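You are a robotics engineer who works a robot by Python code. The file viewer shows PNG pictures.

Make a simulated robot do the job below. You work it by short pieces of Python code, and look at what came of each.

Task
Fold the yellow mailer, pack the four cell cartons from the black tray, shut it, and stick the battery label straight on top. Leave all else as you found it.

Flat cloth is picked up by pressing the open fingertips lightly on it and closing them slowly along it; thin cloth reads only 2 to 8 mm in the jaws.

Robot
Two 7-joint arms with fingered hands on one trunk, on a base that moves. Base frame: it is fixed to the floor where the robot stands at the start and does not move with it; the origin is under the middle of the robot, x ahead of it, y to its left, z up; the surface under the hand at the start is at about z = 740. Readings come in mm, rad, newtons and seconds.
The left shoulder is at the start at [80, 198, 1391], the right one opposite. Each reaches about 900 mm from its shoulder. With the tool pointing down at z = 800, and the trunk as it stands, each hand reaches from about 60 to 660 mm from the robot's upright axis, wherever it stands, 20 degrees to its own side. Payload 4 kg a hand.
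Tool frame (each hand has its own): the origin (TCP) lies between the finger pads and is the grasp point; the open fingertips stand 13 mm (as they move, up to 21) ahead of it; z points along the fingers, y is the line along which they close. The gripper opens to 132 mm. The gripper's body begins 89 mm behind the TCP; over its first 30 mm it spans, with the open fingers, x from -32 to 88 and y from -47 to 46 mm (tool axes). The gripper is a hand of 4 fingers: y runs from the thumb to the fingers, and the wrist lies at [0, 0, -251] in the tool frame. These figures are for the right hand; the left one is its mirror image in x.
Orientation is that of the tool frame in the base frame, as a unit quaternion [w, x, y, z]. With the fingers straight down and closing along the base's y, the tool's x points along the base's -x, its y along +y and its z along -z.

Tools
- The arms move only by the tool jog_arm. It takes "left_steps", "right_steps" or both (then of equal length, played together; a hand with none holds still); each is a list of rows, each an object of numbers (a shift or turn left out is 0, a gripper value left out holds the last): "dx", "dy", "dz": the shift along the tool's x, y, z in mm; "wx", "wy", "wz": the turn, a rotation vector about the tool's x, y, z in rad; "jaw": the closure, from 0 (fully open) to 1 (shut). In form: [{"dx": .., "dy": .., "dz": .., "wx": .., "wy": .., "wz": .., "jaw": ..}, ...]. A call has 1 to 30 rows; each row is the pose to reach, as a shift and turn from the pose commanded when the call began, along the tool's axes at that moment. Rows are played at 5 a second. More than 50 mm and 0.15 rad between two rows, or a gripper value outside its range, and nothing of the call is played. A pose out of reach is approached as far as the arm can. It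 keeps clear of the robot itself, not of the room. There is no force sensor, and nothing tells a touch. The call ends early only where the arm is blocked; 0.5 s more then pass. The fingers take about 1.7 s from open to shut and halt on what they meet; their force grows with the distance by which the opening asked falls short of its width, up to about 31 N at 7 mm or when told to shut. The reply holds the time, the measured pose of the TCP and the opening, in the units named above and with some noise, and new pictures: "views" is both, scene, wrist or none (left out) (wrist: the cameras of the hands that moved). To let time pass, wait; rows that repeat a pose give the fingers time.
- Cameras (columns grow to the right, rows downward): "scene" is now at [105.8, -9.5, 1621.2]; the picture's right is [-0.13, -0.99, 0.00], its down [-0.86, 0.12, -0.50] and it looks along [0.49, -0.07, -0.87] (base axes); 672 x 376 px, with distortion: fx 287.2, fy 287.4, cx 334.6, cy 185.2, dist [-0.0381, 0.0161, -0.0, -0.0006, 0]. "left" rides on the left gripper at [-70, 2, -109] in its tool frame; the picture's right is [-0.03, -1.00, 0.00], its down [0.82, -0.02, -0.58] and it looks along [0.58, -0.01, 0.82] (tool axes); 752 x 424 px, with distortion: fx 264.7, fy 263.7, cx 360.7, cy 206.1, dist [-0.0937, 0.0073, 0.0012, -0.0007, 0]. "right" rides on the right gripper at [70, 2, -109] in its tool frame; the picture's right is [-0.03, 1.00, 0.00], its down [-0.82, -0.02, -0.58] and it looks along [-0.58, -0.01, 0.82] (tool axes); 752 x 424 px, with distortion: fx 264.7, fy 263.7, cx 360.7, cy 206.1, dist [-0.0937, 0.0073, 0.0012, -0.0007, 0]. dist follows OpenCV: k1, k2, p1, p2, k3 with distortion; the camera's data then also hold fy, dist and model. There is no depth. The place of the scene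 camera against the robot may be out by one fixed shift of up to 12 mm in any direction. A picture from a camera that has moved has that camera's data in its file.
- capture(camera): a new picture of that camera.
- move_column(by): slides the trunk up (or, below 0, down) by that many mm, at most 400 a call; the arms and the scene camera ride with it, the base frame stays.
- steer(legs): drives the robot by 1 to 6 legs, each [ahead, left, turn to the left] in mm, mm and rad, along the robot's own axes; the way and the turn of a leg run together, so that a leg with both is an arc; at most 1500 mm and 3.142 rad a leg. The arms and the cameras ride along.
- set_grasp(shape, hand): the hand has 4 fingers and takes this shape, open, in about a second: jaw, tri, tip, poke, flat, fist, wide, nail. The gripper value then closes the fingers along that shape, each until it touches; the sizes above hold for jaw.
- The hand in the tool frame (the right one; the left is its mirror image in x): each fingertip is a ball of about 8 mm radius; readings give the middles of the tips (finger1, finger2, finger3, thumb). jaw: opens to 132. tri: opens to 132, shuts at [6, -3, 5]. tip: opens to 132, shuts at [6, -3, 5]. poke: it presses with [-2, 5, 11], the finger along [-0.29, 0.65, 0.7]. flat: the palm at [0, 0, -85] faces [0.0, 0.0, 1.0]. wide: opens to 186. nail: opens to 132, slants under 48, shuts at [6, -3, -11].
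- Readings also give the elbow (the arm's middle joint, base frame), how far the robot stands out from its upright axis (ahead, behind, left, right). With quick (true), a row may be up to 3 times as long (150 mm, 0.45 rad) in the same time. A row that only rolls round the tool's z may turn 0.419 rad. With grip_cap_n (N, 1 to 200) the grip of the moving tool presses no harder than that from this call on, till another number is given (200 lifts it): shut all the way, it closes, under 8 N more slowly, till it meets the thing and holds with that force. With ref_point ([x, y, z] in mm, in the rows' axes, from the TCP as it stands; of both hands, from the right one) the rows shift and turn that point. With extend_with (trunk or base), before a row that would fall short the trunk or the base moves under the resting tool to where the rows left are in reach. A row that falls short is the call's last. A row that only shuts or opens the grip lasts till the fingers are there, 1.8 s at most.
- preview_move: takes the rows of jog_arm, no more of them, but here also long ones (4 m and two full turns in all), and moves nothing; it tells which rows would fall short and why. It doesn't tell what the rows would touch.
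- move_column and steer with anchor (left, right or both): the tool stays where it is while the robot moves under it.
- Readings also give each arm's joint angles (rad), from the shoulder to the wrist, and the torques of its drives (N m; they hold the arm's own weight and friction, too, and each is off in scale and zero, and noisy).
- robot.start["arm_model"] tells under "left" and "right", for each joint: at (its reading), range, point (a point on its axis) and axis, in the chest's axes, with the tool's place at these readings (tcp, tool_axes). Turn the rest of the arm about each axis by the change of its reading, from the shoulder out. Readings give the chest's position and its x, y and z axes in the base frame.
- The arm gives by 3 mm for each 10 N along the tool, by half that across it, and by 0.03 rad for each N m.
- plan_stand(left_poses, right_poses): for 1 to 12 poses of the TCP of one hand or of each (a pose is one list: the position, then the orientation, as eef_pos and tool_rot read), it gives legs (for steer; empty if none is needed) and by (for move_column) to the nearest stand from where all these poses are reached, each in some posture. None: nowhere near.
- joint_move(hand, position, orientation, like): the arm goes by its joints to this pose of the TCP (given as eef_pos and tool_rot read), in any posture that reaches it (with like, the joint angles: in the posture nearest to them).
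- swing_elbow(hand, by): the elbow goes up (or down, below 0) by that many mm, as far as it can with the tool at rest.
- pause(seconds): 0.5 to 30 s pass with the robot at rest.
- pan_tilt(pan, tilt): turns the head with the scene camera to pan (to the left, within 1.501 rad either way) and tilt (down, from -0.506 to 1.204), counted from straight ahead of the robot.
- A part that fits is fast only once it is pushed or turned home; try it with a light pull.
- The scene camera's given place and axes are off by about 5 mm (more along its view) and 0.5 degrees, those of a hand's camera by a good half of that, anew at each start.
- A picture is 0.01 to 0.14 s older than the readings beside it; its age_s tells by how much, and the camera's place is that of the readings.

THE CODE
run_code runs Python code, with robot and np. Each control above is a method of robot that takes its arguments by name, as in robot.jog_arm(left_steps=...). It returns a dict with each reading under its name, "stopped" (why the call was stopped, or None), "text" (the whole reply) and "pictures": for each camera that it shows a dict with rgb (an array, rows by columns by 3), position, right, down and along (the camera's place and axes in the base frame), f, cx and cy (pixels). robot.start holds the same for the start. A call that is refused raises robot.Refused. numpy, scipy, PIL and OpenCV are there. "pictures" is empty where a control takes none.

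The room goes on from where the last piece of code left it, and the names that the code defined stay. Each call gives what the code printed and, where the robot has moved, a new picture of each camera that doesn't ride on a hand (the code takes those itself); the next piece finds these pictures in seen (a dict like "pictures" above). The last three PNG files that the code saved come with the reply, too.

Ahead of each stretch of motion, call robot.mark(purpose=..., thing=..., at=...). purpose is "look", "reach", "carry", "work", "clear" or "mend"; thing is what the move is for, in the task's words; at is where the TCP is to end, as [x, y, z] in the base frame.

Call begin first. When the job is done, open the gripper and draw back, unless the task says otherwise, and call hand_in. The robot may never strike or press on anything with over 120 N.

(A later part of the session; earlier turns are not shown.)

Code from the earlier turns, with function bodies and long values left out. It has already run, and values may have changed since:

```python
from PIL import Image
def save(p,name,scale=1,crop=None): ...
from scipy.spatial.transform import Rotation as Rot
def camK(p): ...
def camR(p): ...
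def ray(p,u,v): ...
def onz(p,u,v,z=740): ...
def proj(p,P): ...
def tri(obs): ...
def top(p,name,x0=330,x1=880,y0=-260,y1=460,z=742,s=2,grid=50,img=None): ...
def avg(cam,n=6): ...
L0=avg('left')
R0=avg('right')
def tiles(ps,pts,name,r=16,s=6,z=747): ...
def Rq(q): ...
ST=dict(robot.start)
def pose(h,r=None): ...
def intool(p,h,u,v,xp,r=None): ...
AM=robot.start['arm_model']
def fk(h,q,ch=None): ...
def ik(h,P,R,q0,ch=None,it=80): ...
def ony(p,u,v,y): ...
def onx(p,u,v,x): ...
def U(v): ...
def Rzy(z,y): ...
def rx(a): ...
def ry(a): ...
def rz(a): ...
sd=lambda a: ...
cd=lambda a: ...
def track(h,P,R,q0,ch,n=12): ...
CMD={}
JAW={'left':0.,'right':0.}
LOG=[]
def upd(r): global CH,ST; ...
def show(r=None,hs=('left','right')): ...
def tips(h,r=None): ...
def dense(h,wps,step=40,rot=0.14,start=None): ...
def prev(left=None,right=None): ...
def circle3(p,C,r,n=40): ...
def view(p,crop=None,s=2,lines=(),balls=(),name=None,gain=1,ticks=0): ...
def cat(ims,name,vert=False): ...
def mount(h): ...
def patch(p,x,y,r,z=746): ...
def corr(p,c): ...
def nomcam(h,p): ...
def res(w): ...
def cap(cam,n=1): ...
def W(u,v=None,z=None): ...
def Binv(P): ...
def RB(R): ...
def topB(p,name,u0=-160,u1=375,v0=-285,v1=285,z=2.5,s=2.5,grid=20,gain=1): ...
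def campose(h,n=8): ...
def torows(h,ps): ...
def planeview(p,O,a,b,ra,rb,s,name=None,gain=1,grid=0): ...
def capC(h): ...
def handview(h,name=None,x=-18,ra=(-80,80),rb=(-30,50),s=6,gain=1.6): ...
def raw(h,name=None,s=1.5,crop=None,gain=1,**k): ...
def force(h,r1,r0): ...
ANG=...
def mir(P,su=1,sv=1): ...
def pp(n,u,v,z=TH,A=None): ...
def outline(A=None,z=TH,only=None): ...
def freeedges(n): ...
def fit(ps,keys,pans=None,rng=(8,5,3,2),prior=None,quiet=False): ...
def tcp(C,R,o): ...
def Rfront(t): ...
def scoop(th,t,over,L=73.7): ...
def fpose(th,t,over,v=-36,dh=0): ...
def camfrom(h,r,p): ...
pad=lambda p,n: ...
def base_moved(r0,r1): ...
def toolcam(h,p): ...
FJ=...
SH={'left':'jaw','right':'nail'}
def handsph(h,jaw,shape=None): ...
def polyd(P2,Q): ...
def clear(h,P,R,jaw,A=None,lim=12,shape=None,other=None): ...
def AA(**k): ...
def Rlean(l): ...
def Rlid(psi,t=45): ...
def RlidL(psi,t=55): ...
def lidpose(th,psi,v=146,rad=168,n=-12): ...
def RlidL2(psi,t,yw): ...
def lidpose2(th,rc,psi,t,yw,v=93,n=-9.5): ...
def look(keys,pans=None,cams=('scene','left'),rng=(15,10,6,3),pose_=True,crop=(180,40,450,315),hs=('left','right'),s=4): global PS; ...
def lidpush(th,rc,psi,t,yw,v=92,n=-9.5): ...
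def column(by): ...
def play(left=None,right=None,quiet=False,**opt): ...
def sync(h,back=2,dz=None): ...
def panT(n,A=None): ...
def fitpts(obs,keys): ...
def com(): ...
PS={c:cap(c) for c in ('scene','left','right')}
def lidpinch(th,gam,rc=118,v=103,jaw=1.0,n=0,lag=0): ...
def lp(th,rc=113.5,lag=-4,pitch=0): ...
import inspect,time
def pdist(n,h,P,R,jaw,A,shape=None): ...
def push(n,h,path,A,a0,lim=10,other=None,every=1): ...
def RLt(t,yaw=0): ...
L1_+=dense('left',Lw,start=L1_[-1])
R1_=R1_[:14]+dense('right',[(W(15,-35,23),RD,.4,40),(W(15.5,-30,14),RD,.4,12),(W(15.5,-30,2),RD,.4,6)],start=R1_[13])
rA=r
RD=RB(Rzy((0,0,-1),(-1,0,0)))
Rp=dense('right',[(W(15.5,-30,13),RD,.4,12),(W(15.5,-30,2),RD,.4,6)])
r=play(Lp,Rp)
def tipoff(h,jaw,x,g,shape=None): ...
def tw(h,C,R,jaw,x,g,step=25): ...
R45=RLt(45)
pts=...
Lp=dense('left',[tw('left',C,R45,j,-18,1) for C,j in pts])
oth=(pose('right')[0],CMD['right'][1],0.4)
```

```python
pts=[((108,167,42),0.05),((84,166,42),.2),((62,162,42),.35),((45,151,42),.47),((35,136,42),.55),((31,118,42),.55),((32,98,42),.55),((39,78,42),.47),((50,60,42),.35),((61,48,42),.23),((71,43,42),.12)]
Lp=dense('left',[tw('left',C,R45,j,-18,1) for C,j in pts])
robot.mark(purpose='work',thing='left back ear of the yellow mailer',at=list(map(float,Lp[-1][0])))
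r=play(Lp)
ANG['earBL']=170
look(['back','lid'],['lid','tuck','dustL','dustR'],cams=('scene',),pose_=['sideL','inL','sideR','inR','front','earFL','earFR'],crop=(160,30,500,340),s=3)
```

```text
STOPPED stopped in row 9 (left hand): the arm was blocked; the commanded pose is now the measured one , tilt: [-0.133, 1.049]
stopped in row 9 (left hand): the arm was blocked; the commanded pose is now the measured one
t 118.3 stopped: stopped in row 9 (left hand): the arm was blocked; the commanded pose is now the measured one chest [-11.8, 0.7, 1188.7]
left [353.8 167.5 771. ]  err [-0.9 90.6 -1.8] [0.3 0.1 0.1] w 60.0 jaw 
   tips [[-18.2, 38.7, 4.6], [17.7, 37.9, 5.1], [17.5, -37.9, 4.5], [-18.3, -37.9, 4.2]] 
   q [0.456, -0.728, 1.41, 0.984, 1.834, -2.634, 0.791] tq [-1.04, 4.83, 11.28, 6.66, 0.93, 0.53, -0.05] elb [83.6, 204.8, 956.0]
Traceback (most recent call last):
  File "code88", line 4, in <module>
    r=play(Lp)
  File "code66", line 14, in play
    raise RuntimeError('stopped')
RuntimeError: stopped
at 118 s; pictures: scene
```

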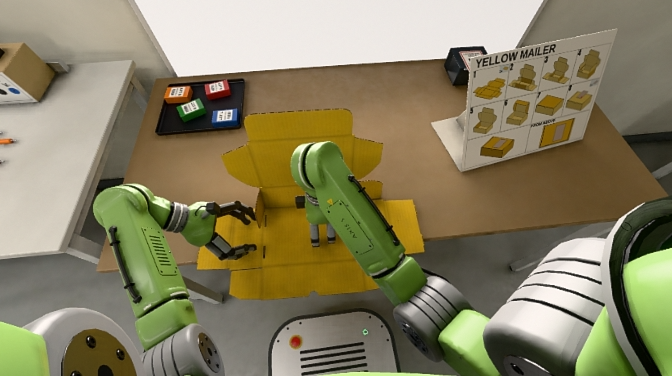

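```python
print(ST['text'])
ANG['earBL']=80;ANG['back']=80
look(['back','lid','earBL'],['lid','tuck','dustL','dustR','earBL'],cams=('scene','left'),pose_=['sideL','inL','sideR','inR','front','earFL','earFR'],crop=(160,30,500,340),s=3)
view(PS['scene'],None,2,name='a.png')
```

```text
time_s: 118.3
left_eef_pos: [353.8, 167.5, 771.0]
left_tool_rot: [0.263, 0.667, 0.64, -0.275]
left_gripper_width: 60.0
left_shape: jaw
left_fingertips: [[-18.2, 38.7, 4.6], [17.7, 37.9, 5.1], [17.5, -37.9, 4.5], [-18.3, -37.9, 4.2]]
left_joint angles: [0.456, -0.728, 1.41, 0.984, 1.834, -2.634, 0.791]
left_joint torques: [-1.04, 4.83, 11.28, 6.66, 0.93, 0.53, -0.05]
left_elbow: [83.6, 204.8, 956.0]
right_eef_pos: [364.8, -13.4, 757.5]
right_tool_rot: [0.003, -0.69, 0.724, 0.006]
right_gripper_width: 79.2
right_shape: nail
right_fingertips: [[18.6, 34.8, 5.9], [-18.1, 46.5, 5.7], [-18.4, -48.2, 6.2], [17.8, -47.1, 4.6]]
right_joint angles: [-0.543, -0.475, 1.115, 1.321, 2.121, 2.56, -0.435]
right_joint torques: [1.1, 3.25, 6.22, 5.8, 0.19, -0.08, 0.03]
right_elbow: [111.8, -170.9, 926.9]
left joints allow a turn about the tool's z of: [4.014, 0.0]
trunk travel left (down, up): [-596.0, 244.0]
robot x, y, heading: [-16.4, 1.7, 0.004]
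stands out: [453.0, 275.0, 400.0, 315.0]
chest position: [-11.8, 0.7, 1188.7]
chest axes: [[1.0, 0.0044, -0.0016], [-0.0044, 1.0, -0.0009], [0.0015, 0.0009, 1.0]]
head pan, tilt: [-0.133, 1.049]
stopped in row 9 (left hand): the arm was blocked; the commanded pose is now the measured one
{'x': np.float64(347.1), 'y': np.float64(16.2), 'yaw': np.float64(-2.5)} n 187 med 0.4
{'back': np.float64(72.0), 'lid': np.float64(8.4), 'earBL': np.float64(82.7)} n 210 med 0.37
at 118 s; pictures: l.png, s.png, a.png
```

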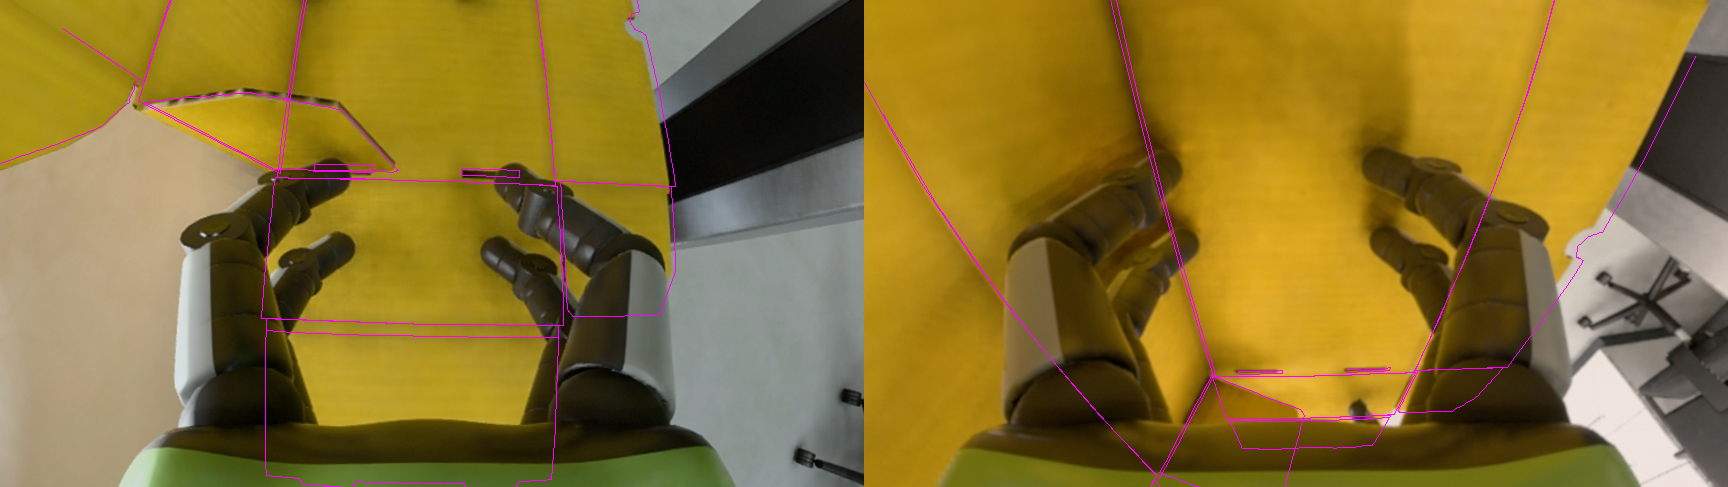

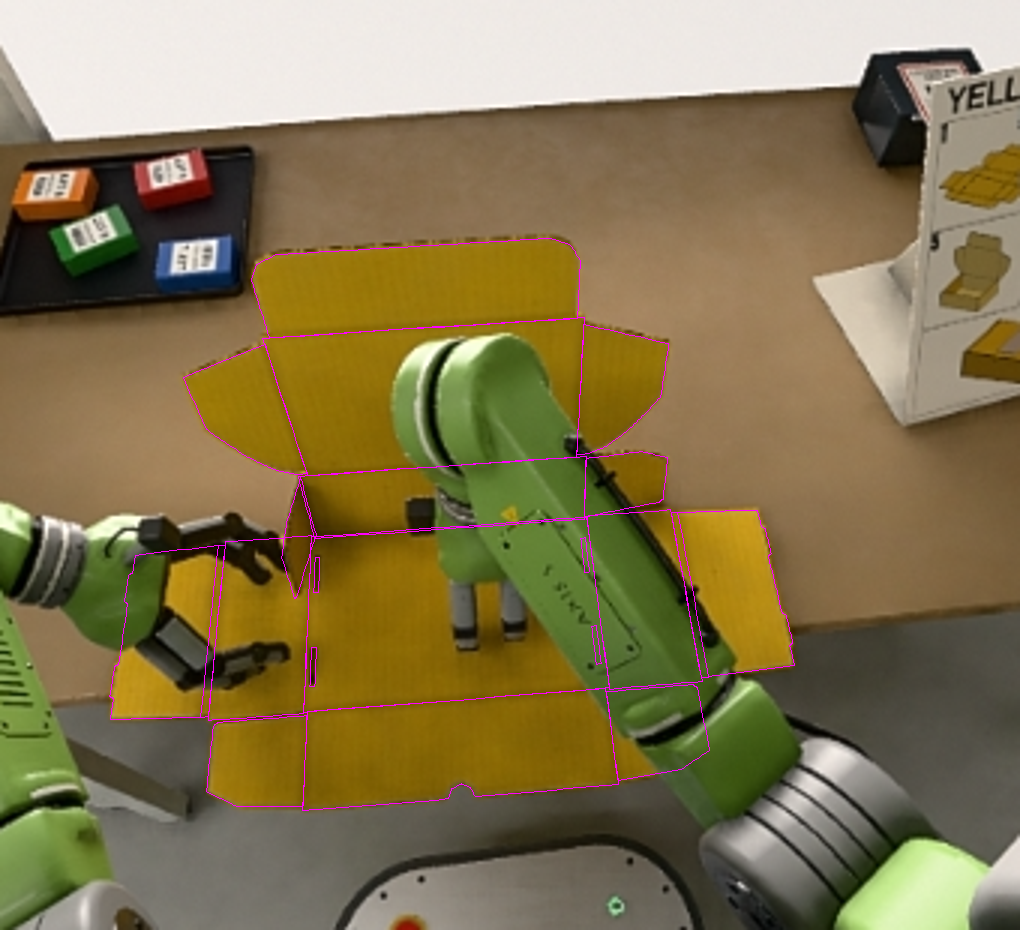

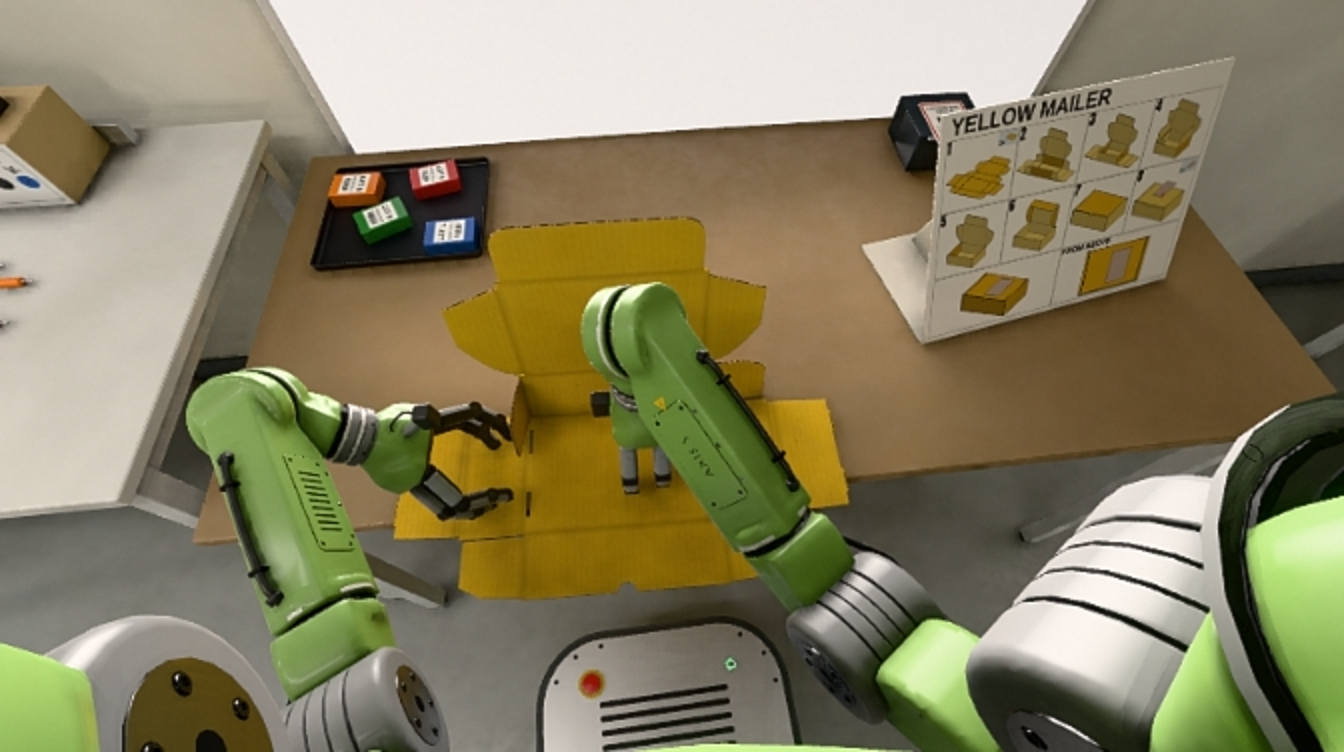

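```python
for h in ('left','right'): CMD[h]=pose(h)
ims=[Image.fromarray(top(PS[c],None,-1200,600,-900,900,z=0,s=0.4,grid=200)) for c in ('left','right','scene')] if False else None
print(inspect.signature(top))
for l in LOG[-14:]: print(l['time_s'],l['robot x, y, heading'],l['chest position'],l['left_elbow'],l['right_elbow'],l['stopped'])
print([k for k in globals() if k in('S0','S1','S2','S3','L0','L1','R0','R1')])
for h in AM: print(h,np.round(AM[h]['point']),np.round(AM[h]['axis'],2),AM[h]['at'])
```

```text
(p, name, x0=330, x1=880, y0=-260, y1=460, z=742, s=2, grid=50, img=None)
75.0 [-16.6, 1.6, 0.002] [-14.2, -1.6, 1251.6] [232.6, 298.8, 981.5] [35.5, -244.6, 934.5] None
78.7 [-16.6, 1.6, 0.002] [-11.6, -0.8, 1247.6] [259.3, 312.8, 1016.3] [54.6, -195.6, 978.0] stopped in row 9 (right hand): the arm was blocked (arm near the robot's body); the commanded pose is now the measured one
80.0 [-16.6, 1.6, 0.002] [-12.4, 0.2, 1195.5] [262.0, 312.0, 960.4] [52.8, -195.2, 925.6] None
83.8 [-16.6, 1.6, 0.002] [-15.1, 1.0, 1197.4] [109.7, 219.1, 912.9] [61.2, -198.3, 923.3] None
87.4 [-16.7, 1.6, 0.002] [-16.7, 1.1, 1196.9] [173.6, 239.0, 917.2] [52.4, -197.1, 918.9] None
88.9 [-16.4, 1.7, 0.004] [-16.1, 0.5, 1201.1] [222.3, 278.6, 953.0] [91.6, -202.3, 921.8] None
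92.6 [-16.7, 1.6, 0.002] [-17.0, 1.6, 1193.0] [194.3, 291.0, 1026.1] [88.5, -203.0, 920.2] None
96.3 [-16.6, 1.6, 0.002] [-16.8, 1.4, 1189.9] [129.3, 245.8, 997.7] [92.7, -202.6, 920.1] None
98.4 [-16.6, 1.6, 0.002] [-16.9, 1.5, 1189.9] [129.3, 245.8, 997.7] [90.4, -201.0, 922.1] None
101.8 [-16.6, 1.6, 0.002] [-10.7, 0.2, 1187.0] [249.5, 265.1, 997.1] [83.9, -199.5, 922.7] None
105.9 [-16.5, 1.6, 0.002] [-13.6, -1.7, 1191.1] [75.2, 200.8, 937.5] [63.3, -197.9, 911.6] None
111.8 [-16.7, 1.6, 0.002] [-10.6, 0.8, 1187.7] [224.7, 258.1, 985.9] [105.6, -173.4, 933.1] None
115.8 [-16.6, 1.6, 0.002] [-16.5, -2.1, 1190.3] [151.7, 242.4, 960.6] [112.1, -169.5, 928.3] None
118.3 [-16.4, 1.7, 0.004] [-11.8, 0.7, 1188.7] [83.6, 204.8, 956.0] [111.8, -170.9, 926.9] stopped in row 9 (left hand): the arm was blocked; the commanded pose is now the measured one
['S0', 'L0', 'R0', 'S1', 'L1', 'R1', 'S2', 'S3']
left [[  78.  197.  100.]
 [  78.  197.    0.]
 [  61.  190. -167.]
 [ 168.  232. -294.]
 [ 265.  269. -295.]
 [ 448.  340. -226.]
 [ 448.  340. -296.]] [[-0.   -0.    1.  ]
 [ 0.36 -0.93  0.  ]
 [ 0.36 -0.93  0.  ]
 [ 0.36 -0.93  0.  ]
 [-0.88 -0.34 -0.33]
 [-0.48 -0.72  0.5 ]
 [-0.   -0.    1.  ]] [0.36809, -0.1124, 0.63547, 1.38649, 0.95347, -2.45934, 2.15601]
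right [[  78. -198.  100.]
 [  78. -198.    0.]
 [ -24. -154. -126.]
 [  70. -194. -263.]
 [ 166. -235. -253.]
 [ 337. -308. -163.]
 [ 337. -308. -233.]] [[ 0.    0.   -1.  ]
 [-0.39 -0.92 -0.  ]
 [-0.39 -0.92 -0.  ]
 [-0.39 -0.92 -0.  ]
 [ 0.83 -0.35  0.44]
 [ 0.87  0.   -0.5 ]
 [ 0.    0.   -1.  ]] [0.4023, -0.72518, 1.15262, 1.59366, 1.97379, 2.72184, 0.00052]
at 118 s; pictures: none, as the robot has not moved
```

```python
prev(Lp[7:])
for w in (0.14,-0.14): print(robot.preview_move(left_steps=[dict(wz=w),dict(wz=2*w)])['text'].split('\n')[0:3])
for l in LOG[-6:]: print([v for k,v in l.items() if 'allow' in k])
ims=[]
for p in (PS['right'],PS['left'],R0,L0):
    top(p,'t.png',-1200,600,-900,900,z=0,s=0.3,grid=200);ims.append(Image.open('t.png').copy())
cat([cat(ims[:2],None),cat(ims[2:],None)],'t.png',vert=True);
```

```text
every row is in reach
left fingertips at the last pose, as now bent (base frame): [[387.0, 57.0, 782.0], [390.0, 83.0, 758.0], [314.0, 86.0, 758.0], [313.0, 60.0, 784.0]]
['every row is in reach', 'left fingertips at the last pose, as now bent (base frame): [[379.0, 141.0, 787.0], [392.0, 166.0, 764.0], [320.0, 183.0, 749.0], [309.0, 159.0, 774.0]]']
['every row is in reach', 'left fingertips at the last pose, as now bent (base frame): [[390.0, 155.0, 773.0], [383.0, 181.0, 749.0], [309.0, 169.0, 764.0], [319.0, 143.0, 789.0]]']
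[[5.061, -1.571]]
[[4.712, -1.745], [4.363, -0.524]]
[[2.618, 0.0], [4.363, -0.349]]
[[4.538, -1.92], [3.665, -2.793]]
[[4.014, -2.443], [3.665, -2.793]]
[[4.014, 0.0]]
at 118 s; pictures: scene, t.png
```

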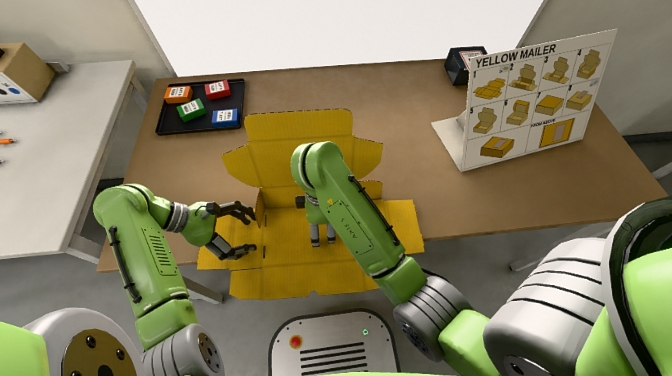

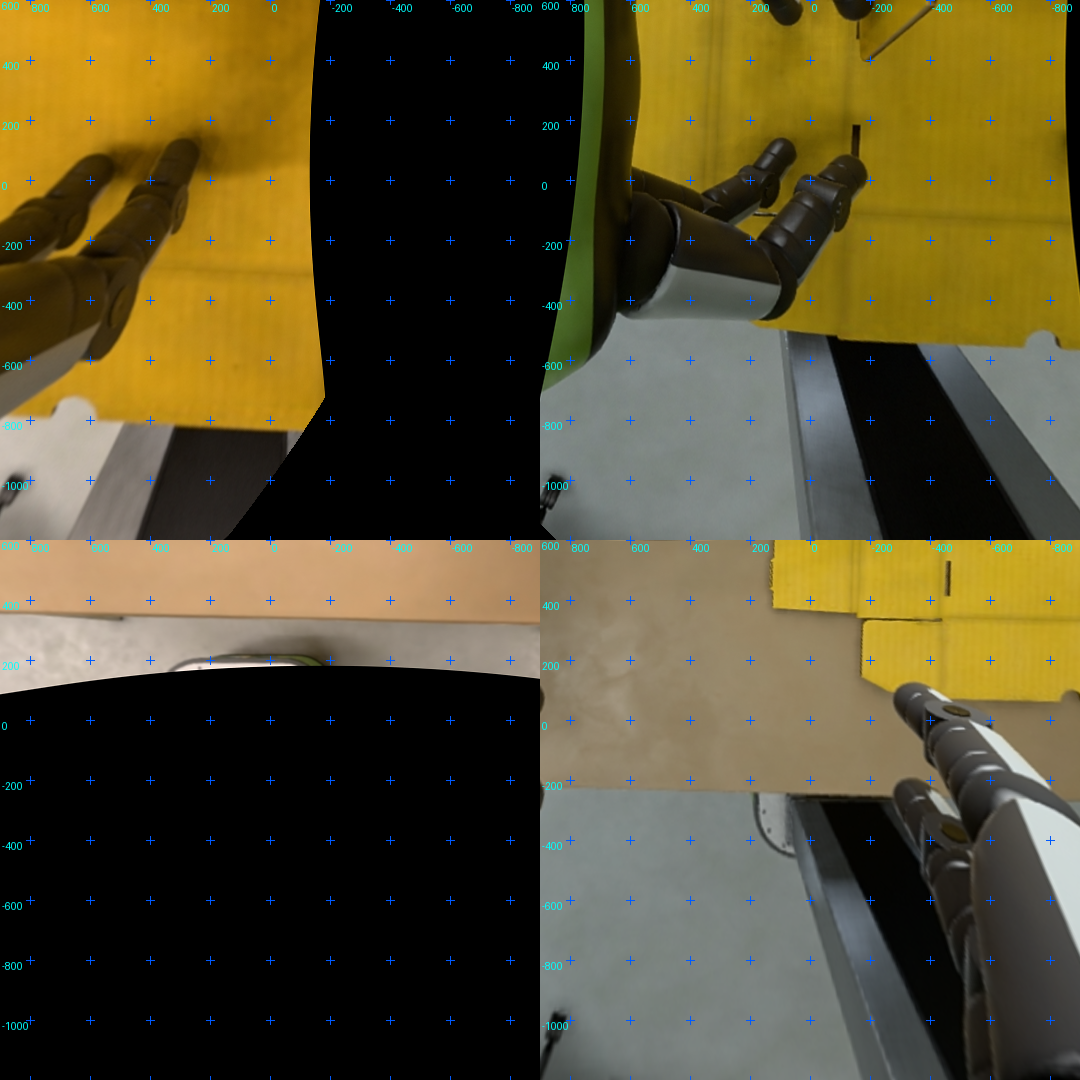

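```python
robot.mark(purpose='reach',thing='left back ear of the yellow mailer',at=list(map(float,pose('left')[0])))
r0=ST
r=robot.steer(legs=[[-170,0,0]],anchor='both');upd(r);show(r)
print(r['text'].split('right_elbow')[-1])
look(['back','lid','earBL'],['lid','tuck','dustL','dustR','earBL'],cams=('scene','left'),pose_=['sideL','inL','sideR','inR','front','earFL','earFR'],crop=(160,0,500,290),s=3)
```

```text
t 122.7 stopped: None chest [-180.6, 0.9, 1187.5]
left [353.9 166.8 770.9]  err [ 0.1 -0.7 -0.1] [-0.1 -0.1  0. ] w 59.8 jaw 
   tips [[-18.5, 38.2, 6.5], [17.7, 37.9, 5.1], [17.5, -37.9, 4.5], [-18.3, -37.9, 4.2]] 
   q [0.302, 0.093, 0.958, 0.578, 1.642, -2.358, 0.67] tq [-1.0, 12.65, 13.32, 7.03, 1.12, 0.52, -0.05] elb [68.4, 250.9, 966.6]
right [366.6 -13.1 756.8]  err [ 1.8  0.3 -0.7] [-0.4 -0.1  0.2] w 79.7 nail 
   tips [[17.9, 48.0, 4.4], [-18.3, 46.6, 4.9], [-18.0, -47.8, 5.2], [17.8, -47.1, 4.6]] 
   q [-0.368, 0.215, 0.796, 0.826, 2.297, 2.318, -0.433] tq [0.6, 7.08, 7.61, 6.63, 0.31, -0.04, 0.1] elb [82.5, -128.6, 966.3]
: [82.5, -128.6, 966.3]
trunk travel left (down, up): [-597.0, 243.0]
robot x, y, heading: [-181.8, -2.8, 0.01]
stands out: [623.0, 275.0, 400.0, 284.0]
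chest position: [-180.6, 0.9, 1187.5]
chest axes: [[1.0, 0.0035, -0.0023], [-0.0035, 1.0, -0.0009], [0.0023, 0.0009, 1.0]]
head pan, tilt: [-0.133, 1.049]
{'x': np.float64(346.8), 'y': np.float64(15.7), 'yaw': np.float64(-2.5)} n 195 med 0.43
{'back': np.float64(69.4), 'lid': np.float64(8.3), 'earBL': np.float64(83.6)} n 214 med 0.41
at 123 s; pictures: scene, l.png, s.png
```

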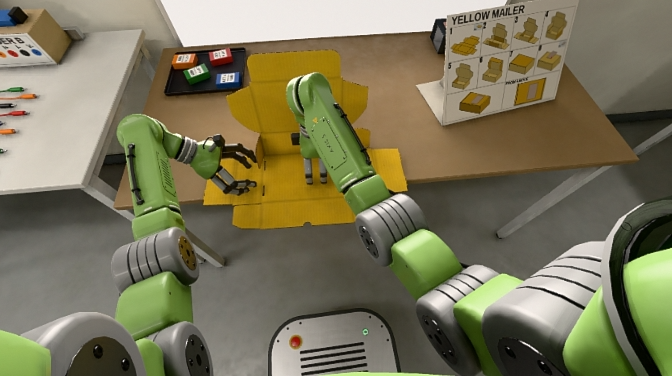

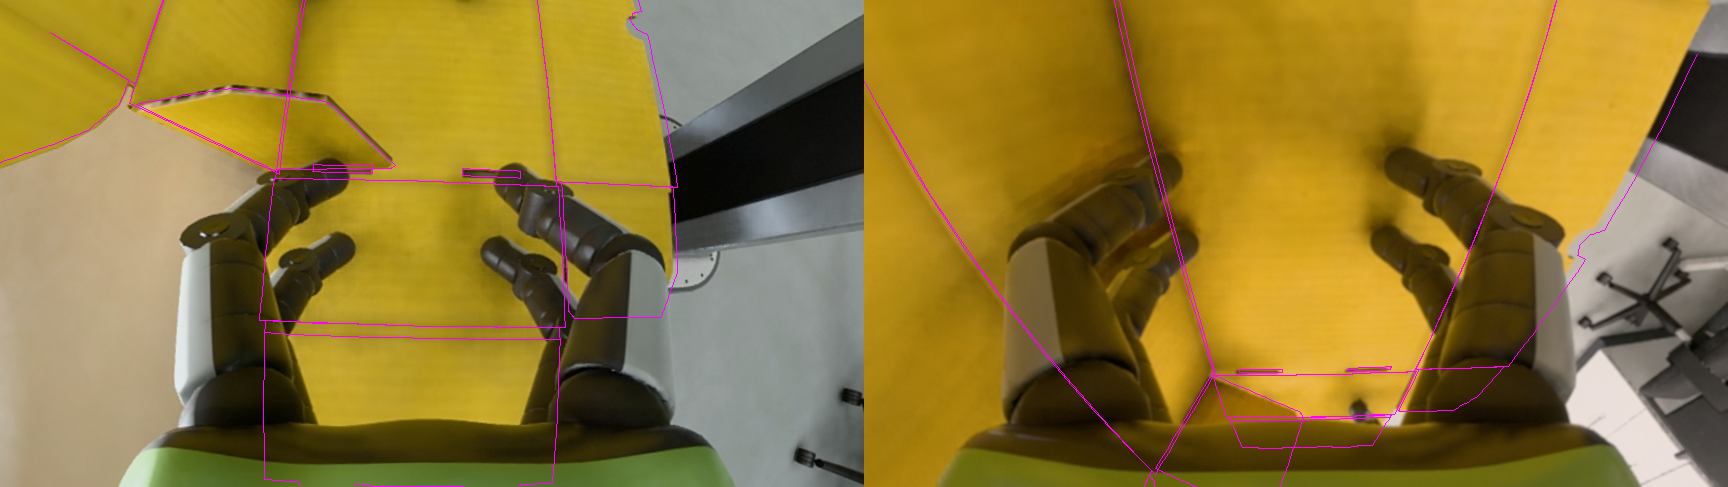

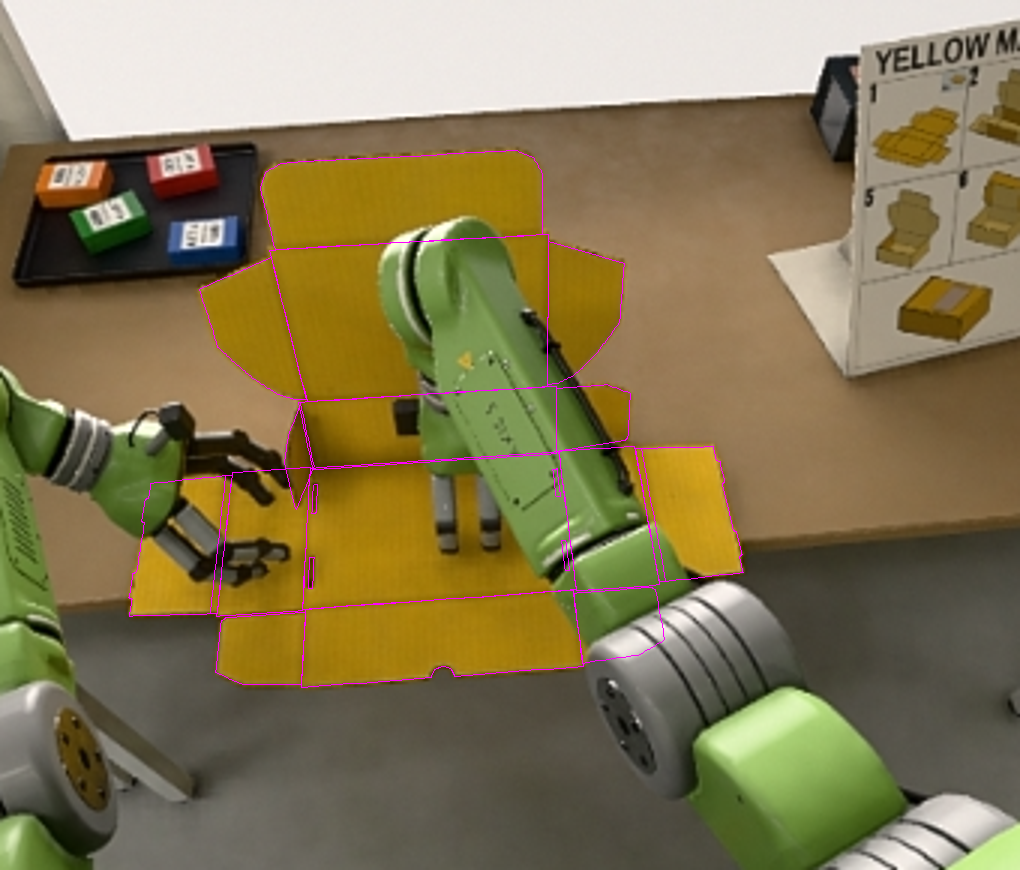

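```python
def sync(h,k=0.6):
    P,R=pose(h);P0,R0=CMD[h];CMD[h]=(P0+k*(P-P0),Rot.from_rotvec(k*Rot.from_matrix(R@R0.T).as_rotvec()).as_matrix()@R0)
sync('left',.5);sync('right',.5)
rA=ST
P=CMD['right'][0];Rp=[(P+[0,0,-6],CMD['right'][1],.4),(P+[0,0,-12],CMD['right'][1],.4)]
R45=RLt(45)
Lp=[(CMD['left'][0],CMD['left'][1],.55)]+dense('left',[tw('left',C,R45,j,-18,1) for C,j in pts[5:]]);JAW['left']=.55
prev(Lp,Rp)
robot.mark(purpose='work',thing='left back ear of the yellow mailer',at=list(map(float,Lp[-1][0])))
r=play(Lp,Rp);print(force('right',r,rA))
ANG['earBL']=170;ANG['back']=60
look(['back','lid'],['lid','tuck','dustL','dustR'],cams=('scene',),pose_=['sideL','inL','sideR','inR','front','earFL','earFR'],crop=(160,0,500,290),s=3)
```

```text
every row is in reach
left fingertips at the last pose, as now bent (base frame): [[388.0, 54.0, 783.0], [390.0, 81.0, 758.0], [314.0, 84.0, 758.0], [313.0, 58.0, 784.0]]
right fingertips at the last pose, as now bent (base frame): [[317.0, -30.0, 741.0], [320.0, 6.0, 741.0], [413.0, 2.0, 741.0], [413.0, -34.0, 741.0]]
t 125.2 stopped: None chest [-185.0, -0.7, 1187.1]
left [352.6  72.3 771.5]  err [-1.7 -2.3 -1.3] [0.3 0.2 0.1] w 106.4 jaw 
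   tips [[-18.0, 68.0, 5.2], [17.0, 62.3, 5.7], [17.8, -65.2, 6.0], [-18.6, -64.9, 6.2]] 
   q [0.108, 0.005, 0.99, 0.665, 1.543, -2.171, 0.716] tq [-0.64, 13.84, 13.95, 7.93, 1.13, 1.09, -0.11] elb [54.6, 213.5, 958.9]
right [365.9 -13.6 757. ]  err [ 0.2 -0.3 11.9] [0.2 0.  0.1] w 79.2 nail 
   tips [[18.8, 49.3, 5.3], [-18.3, 46.6, 4.9], [-18.0, -47.8, 5.2], [17.8, -47.1, 4.6]] 
   q [-0.365, 0.236, 0.775, 0.815, 2.313, 2.304, -0.428] tq [0.55, 3.12, 2.21, 0.55, 0.49, -0.46, 0.03] elb [83.6, -124.1, 966.0]
[-4.251 -2.469 14.725]
{'x': np.float64(348.7), 'y': np.float64(16.4), 'yaw': np.float64(-3.0)} n 194 med 0.44
{'back': np.float64(60.2), 'lid': np.float64(5.7)} n 168 med 0.41
at 126 s; pictures: scene, l.png, s.png
```

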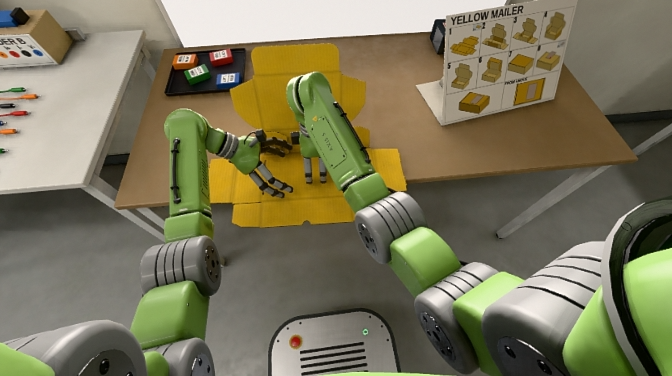

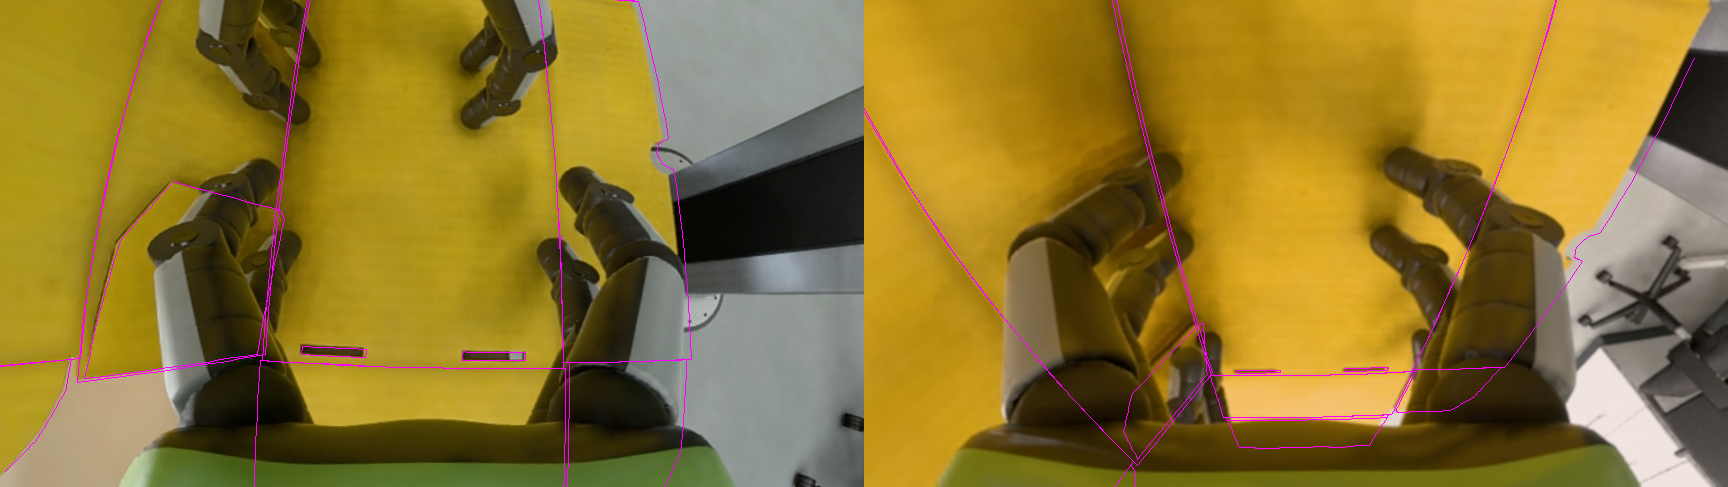

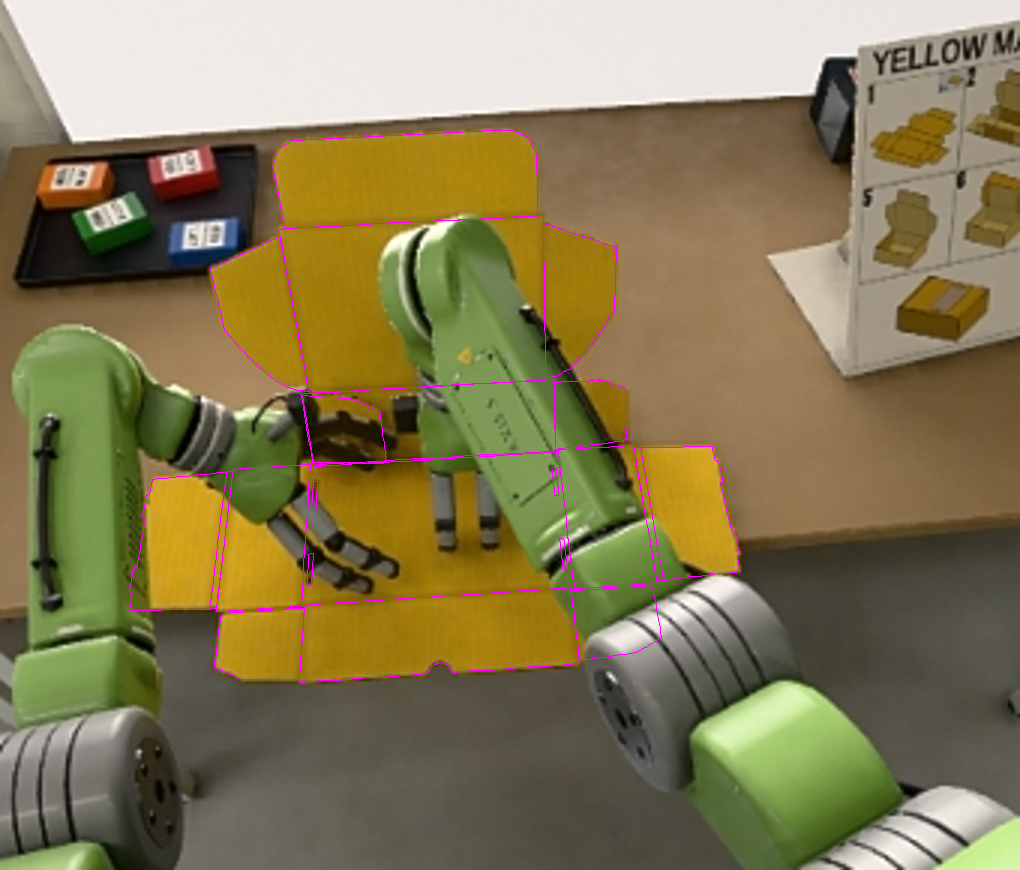

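```python
R45=RLt(45);RD=RB(Rzy((0,0,-1),(-1,0,0)))
Lp=dense('left',[(W(12,50,31),R45,.3,20),(W(18,43,27),R45,.43,20),(W(18,43,20),R45,.43,8),(W(18,43,14),R45,.43,8)])
Rp=[(CMD['right'][0],CMD['right'][1],.4)]*(len(Lp)-1)
Rp+=dense('right',[(W(17,-32,24),RD,.4,25),(W(14,-75,34),RD,.4,45),(W(16,-165,38),RD,.3,46),(W(30,-208,40),RD,.18,46),(W(50,-230,40),RD,.06,40),(W(66,-222,40),RD,0,40),(W(66,-194,38),RD,0,30)])
ptsR=[((112,-170,30),0.05),((86,-168,26),.2),((62,-163,22),.35),((44,-151,20),.47),((33,-136,19),.55),((28,-118,19),.55),((29,-98,19),.55),((36,-80,19),.47),((48,-68,18),.33),((60,-62,17),.2),((70,-61,17),.08)]
R2=dense('right',[tw('right',C,RD,j,-18,-1) for C,j in ptsR],start=Rp[-1])
oth=(W(18,43,27),R45,.43)
for k,p in enumerate(Rp): print(k,Binv(p[0]).round(0),round(p[2],2),clear('right',*p,AA(back=60,earBL=165,earBR=-10),8,other=oth))
for th in (58,80):
    print(th);push('earBR','right',R2,AA(back=th,earBL=165),-10,lim=5,other=oth)
print(clear('left',*oth,AA(back=62,earBL=170),10))
prev(Lp,Rp+R2);
```

```text
0 [ 19. -29.   5.] 0.4 ['base:F-d(out) -8', 'base:T-d(out) -8', 'back:T+d(in) -0', 'table:T+d -8', 'HAND T-m-F-d 22']
1 [ 19. -29.   5.] 0.4 ['base:F-d(out) -8', 'base:T-d(out) -8', 'back:T+d(in) -0', 'table:T+d -8', 'HAND T-m-F-d 22']
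2 [ 19. -29.   5.] 0.4 ['base:F-d(out) -8', 'base:T-d(out) -8', 'back:T+d(in) -0', 'table:T+d -8', 'HAND T-m-F-d 22']
3 [ 19. -29.   5.] 0.4 ['base:F-d(out) -8', 'base:T-d(out) -8', 'back:T+d(in) -0', 'table:T+d -8', 'HAND T-m-F-d 22']
4 [ 19. -29.   5.] 0.4 ['base:F-d(out) -8', 'base:T-d(out) -8', 'back:T+d(in) -0', 'table:T+d -8', 'HAND T-m-F-d 22']
5 [ 17. -32.  24.] 0.4 ['HAND sensor-cam 21']
6 [ 14. -75.  34.] 0.4 []
7 [  15. -120.   36.] 0.35 []
8 [  16. -165.   38.] 0.3 []
9 [  30. -208.   40.] 0.18 ['earBR:T-d(in) 6']
10 [  50. -230.   40.] 0.06 []
11 [  66. -222.   40.] 0.0 []
12 [  66. -194.   38.] 0.0 []
58
0 [  54. -191.   36.] 0.02 earBR 2 T-m 0 [ 149. -173.   -4.] []
1 [  41. -188.   35.] 0.05 earBR 24 T-m 0 [ 147. -171.   -8.] []
2 [  33. -187.   33.] 0.12 earBR 36 T-m 1 [ 146. -174.   -8.] []
3 [  25. -186.   31.] 0.2 earBR 43 T-p 0 [ 146. -180.   -5.] []
4 [  18. -183.   29.] 0.28 earBR 52 T-p 1 [ 141. -181.  -10.] []
5 [  11. -181.   27.] 0.35 earBR 59 T-p 1 [ 139. -189.   -8.] []
6 [   1. -169.   20.] 0.47 earBR 73 T-p 1 [ 133. -194.  -10.] []
7 [  -5. -154.   14.] 0.55 earBR 85 T-p 1 [ 125. -189.  -11.] []
8 [ -10. -136.   14.] 0.55 earBR 103 T-m 0 [  85. -162.   -9.] []
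9 [  -9. -116.   14.] 0.55 earBR 127 T-m 1 [  85. -165.  -10.] []
10 [ -7. -98.  19.] 0.47 earBR 141 T-m 1 [  90. -175.  -10.] []
11 [ -6. -92.  21.] 0.4 earBR 148 T-d 1 [  76. -175.   -8.] []
12 [ -4. -86.  23.] 0.33 earBR 155 T-d 0 [  75. -176.   -7.] []
13 [ -3. -83.  22.] 0.26 earBR 162 T-d 0 [  78. -176.   -8.] []
14 [ -1. -80.  22.] 0.2 earBR 168 T-d 0 [  81. -177.   -8.] []
15 [  1. -79.  22.] 0.08 earBR 177 T-d 1 [  86. -175.   -9.] ['back:T-d(in) 4']
80
0 [  54. -191.   36.] 0.02 earBR -10 T-m 10 [ 150. -177.  -15.] ['dustR:T-p(in) 1', 'dustR:body(in) -8']
1 [  41. -188.   35.] 0.05 earBR -5 T-m 0 [ 146. -171.   -8.] ['dustR:body(in) 4']
2 [  33. -187.   33.] 0.12 earBR 6 T-m 0 [ 143. -168.   -9.] []
3 [  25. -186.   31.] 0.2 earBR 18 T-m 0 [ 147. -167.   -8.] []
4 [  18. -183.   29.] 0.28 earBR 28 T-m 0 [ 144. -166.   -9.] []
5 [  11. -181.   27.] 0.35 earBR 38 T-p 1 [ 149. -167.   -9.] []
6 [   1. -169.   20.] 0.47 earBR 60 T-p 0 [ 148. -166.   -9.] []
7 [  -5. -154.   14.] 0.55 earBR 81 T-p 0 [ 148. -167.   -9.] []
8 [ -10. -136.   14.] 0.55 earBR 108 T-p 0 [ 135. -153.  -10.] []
9 [  -9. -116.   14.] 0.55 earBR 135 T-p 0 [ 135. -157.  -10.] []
10 [ -7. -98.  19.] 0.47 earBR 149 T-p 1 [ 139. -169.  -11.] []
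11 [ -6. -92.  21.] 0.4 earBR 153 T-m 0 [ 106. -172.   -9.] []
12 [ -4. -86.  23.] 0.33 earBR 159 T-m 1 [ 109. -175.  -10.] []
13 [ -3. -83.  22.] 0.26 earBR 165 T-d 1 [  88. -175.   -9.] []
14 [ -1. -80.  22.] 0.2 earBR 171 T-d 0 [  89. -176.   -8.] []
15 [  1. -79.  22.] 0.08 earBR 180 T-d -1 [  90. -174.   -7.] ['back:T-d(in) -1']
['base:F+d(in) -0', 'base:T+d(in) -0', 'back:F+d(in) 6', 'earBL:F+d(out) -6', 'table:T+d 3']
every row is in reach
left fingertips at the last pose, as now bent (base frame): [[431.0, 37.0, 765.0], [431.0, 61.0, 738.0], [301.0, 69.0, 739.0], [298.0, 43.0, 765.0]]
right fingertips at the last pose, as now bent (base frame): [[298.0, -79.0, 758.0], [300.0, -43.0, 758.0], [397.0, -48.0, 758.0], [393.0, -84.0, 758.0]]
at 126 s; pictures: scene
```

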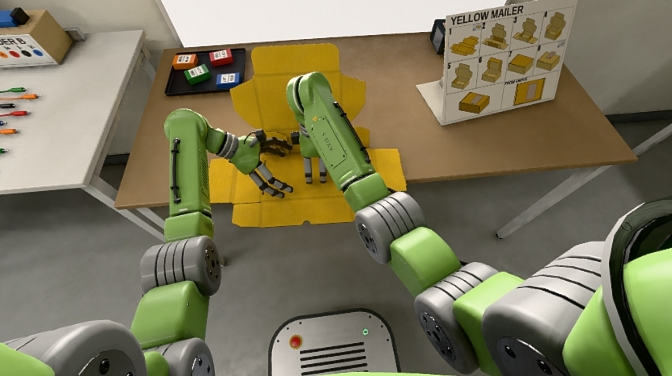

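```python
Lp=dense('left',[(W(11,50,32),R45,.3,20),(W(16,43,29),R45,.43,20),(W(16,43,21),R45,.43,8),(W(16,43,14),R45,.43,8)])
Rp=[(CMD['right'][0],CMD['right'][1],.4)]*(len(Lp)-1)+Rp[5:]
robot.mark(purpose='reach',thing='right back ear of the yellow mailer',at=list(map(float,Rp[-1][0])))
rA=ST;r=play(Lp,Rp);print(force('left',r,rA))
look(['back','lid','earBR'],['lid','tuck','dustL','dustR','earBR'],cams=('scene',),pose_=['sideL','inL','sideR','inR','front','earFL','earFR'],crop=(160,0,500,290),s=3)
```

```text
t 129.4 stopped: None chest [-185.3, -0.6, 1187.5]
left [366.5  57.8 769.3]  err [-0.4 -0.7 15.3] [-0.1  0.1  0.2] w 77.0 jaw 
   tips [[-17.9, 44.8, 4.8], [18.5, 47.9, 5.5], [18.0, -46.6, 5.0], [-19.4, -45.9, 5.7]] 
   q [0.077, 0.089, 0.923, 0.625, 1.513, -2.117, 0.682] tq [0.36, 1.58, 0.66, -0.46, -4.95, -0.9, -0.61] elb [70.3, 212.4, 961.4]
right [ 403.7 -181.9  779.4]  err [-0.8 -1.1  1.4] [ 0.2 -0.3  0.2] w 132.2 nail 
   tips [[18.0, 74.3, 5.7], [-18.0, 74.0, 6.0], [-18.1, -75.5, 7.0], [17.9, -73.6, 5.8]] 
   q [-0.03, 0.239, 0.859, 0.752, 2.272, 2.342, -0.785] tq [1.46, 9.19, 9.93, 8.85, 0.17, -0.07, -0.02] elb [103.2, -189.7, 981.9]
[-8.64   0.163 34.711]
{'x': np.float64(349.0), 'y': np.float64(16.3), 'yaw': np.float64(-3.4)} n 167 med 0.41
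{'back': np.float64(56.8), 'lid': np.float64(2.4), 'earBR': np.float64(-13.0)} n 194 med 0.44
at 129 s; pictures: scene, l.png, s.png
```

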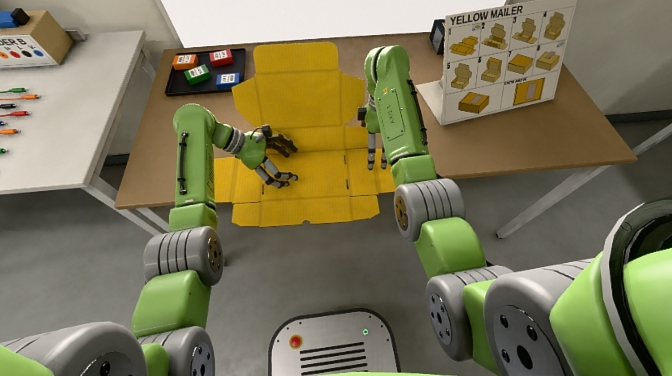

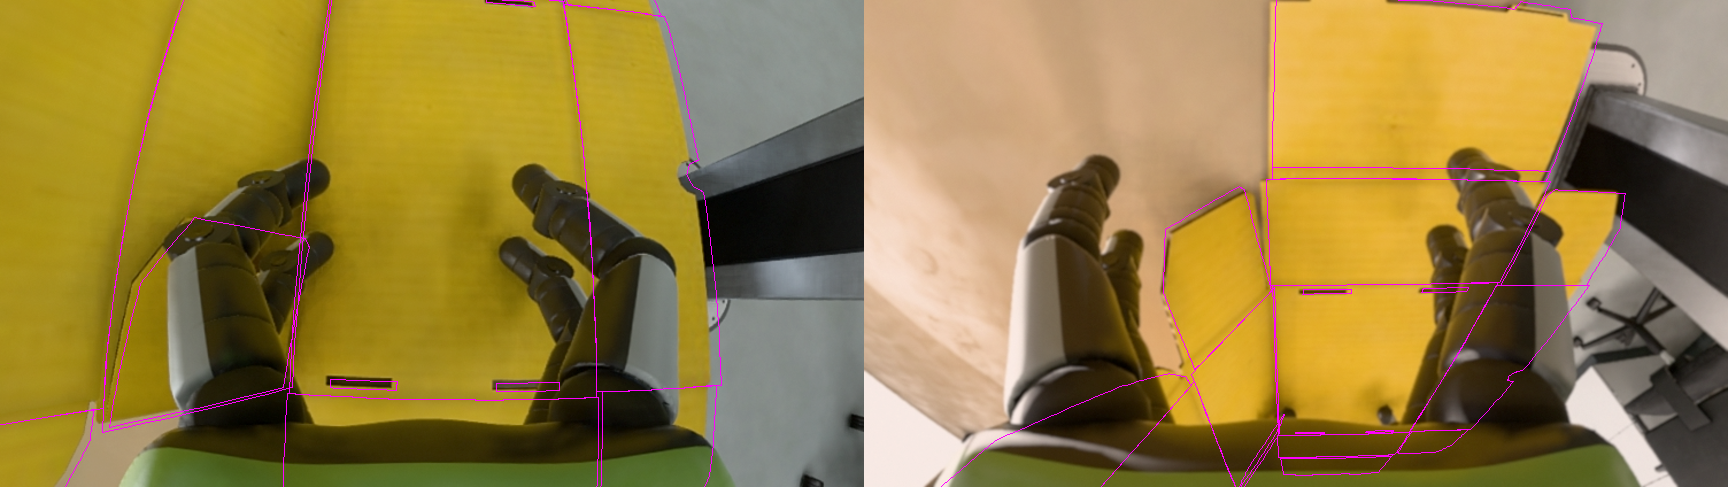

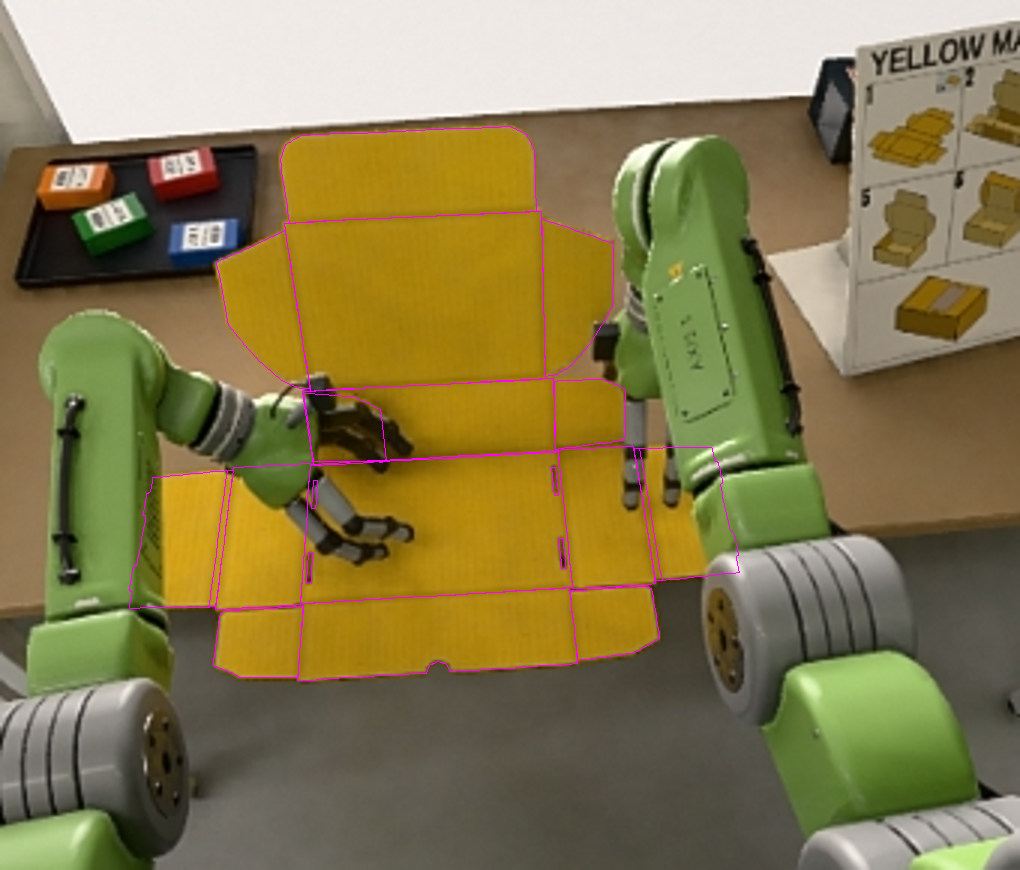

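```python
sync('right',.5);RD=RB(Rzy((0,0,-1),(-1,0,0)))
ptsR=[((112,-170,30),0.05),((86,-168,26),.15),((62,-163,22),.27),((44,-151,20),.38),((33,-136,19),.4),((28,-118,19),.4),((29,-98,19),.4),((36,-80,19),.38),((47,-68,18),.28),((58,-62,17),.16),((68,-61,17),.04)]
R2=dense('right',[tw('right',C,RD,j,-18,-1) for C,j in ptsR])
robot.mark(purpose='work',thing='right back ear of the yellow mailer',at=list(map(float,R2[-1][0])))
r=play(None,R2)
ANG['earBR']=170;ANG['back']=57
look(['back','lid'],['lid','tuck','dustL','dustR'],cams=('scene',),pose_=['sideL','inL','sideR','inR','front','earFL','earFR'],crop=(160,0,500,290),s=3)
```

```text
t 132.3 stopped: None chest [-185.0, -0.2, 1187.4]
right [340.7 -62.2 759.4]  err [-0.2  0.2 -2.6] [-0.1  0.4  0.1] w 121.3 nail 
   tips [[17.7, 70.7, 5.1], [-18.0, 71.0, 5.5], [-17.7, -71.5, 6.9], [17.4, -71.0, 4.8]] 
   q [-0.295, 0.047, 0.908, 0.92, 2.225, 2.41, -0.562] tq [2.16, 10.95, 11.15, 10.39, -0.19, -0.52, 0.11] elb [55.0, -149.3, 951.0]
{'x': np.float64(350.6), 'y': np.float64(16.2), 'yaw': np.float64(-3.0)} n 178 med 0.42
{'back': np.float64(38.0), 'lid': np.float64(1.4)} n 159 med 0.43
at 134 s; pictures: scene, l.png, s.png
```

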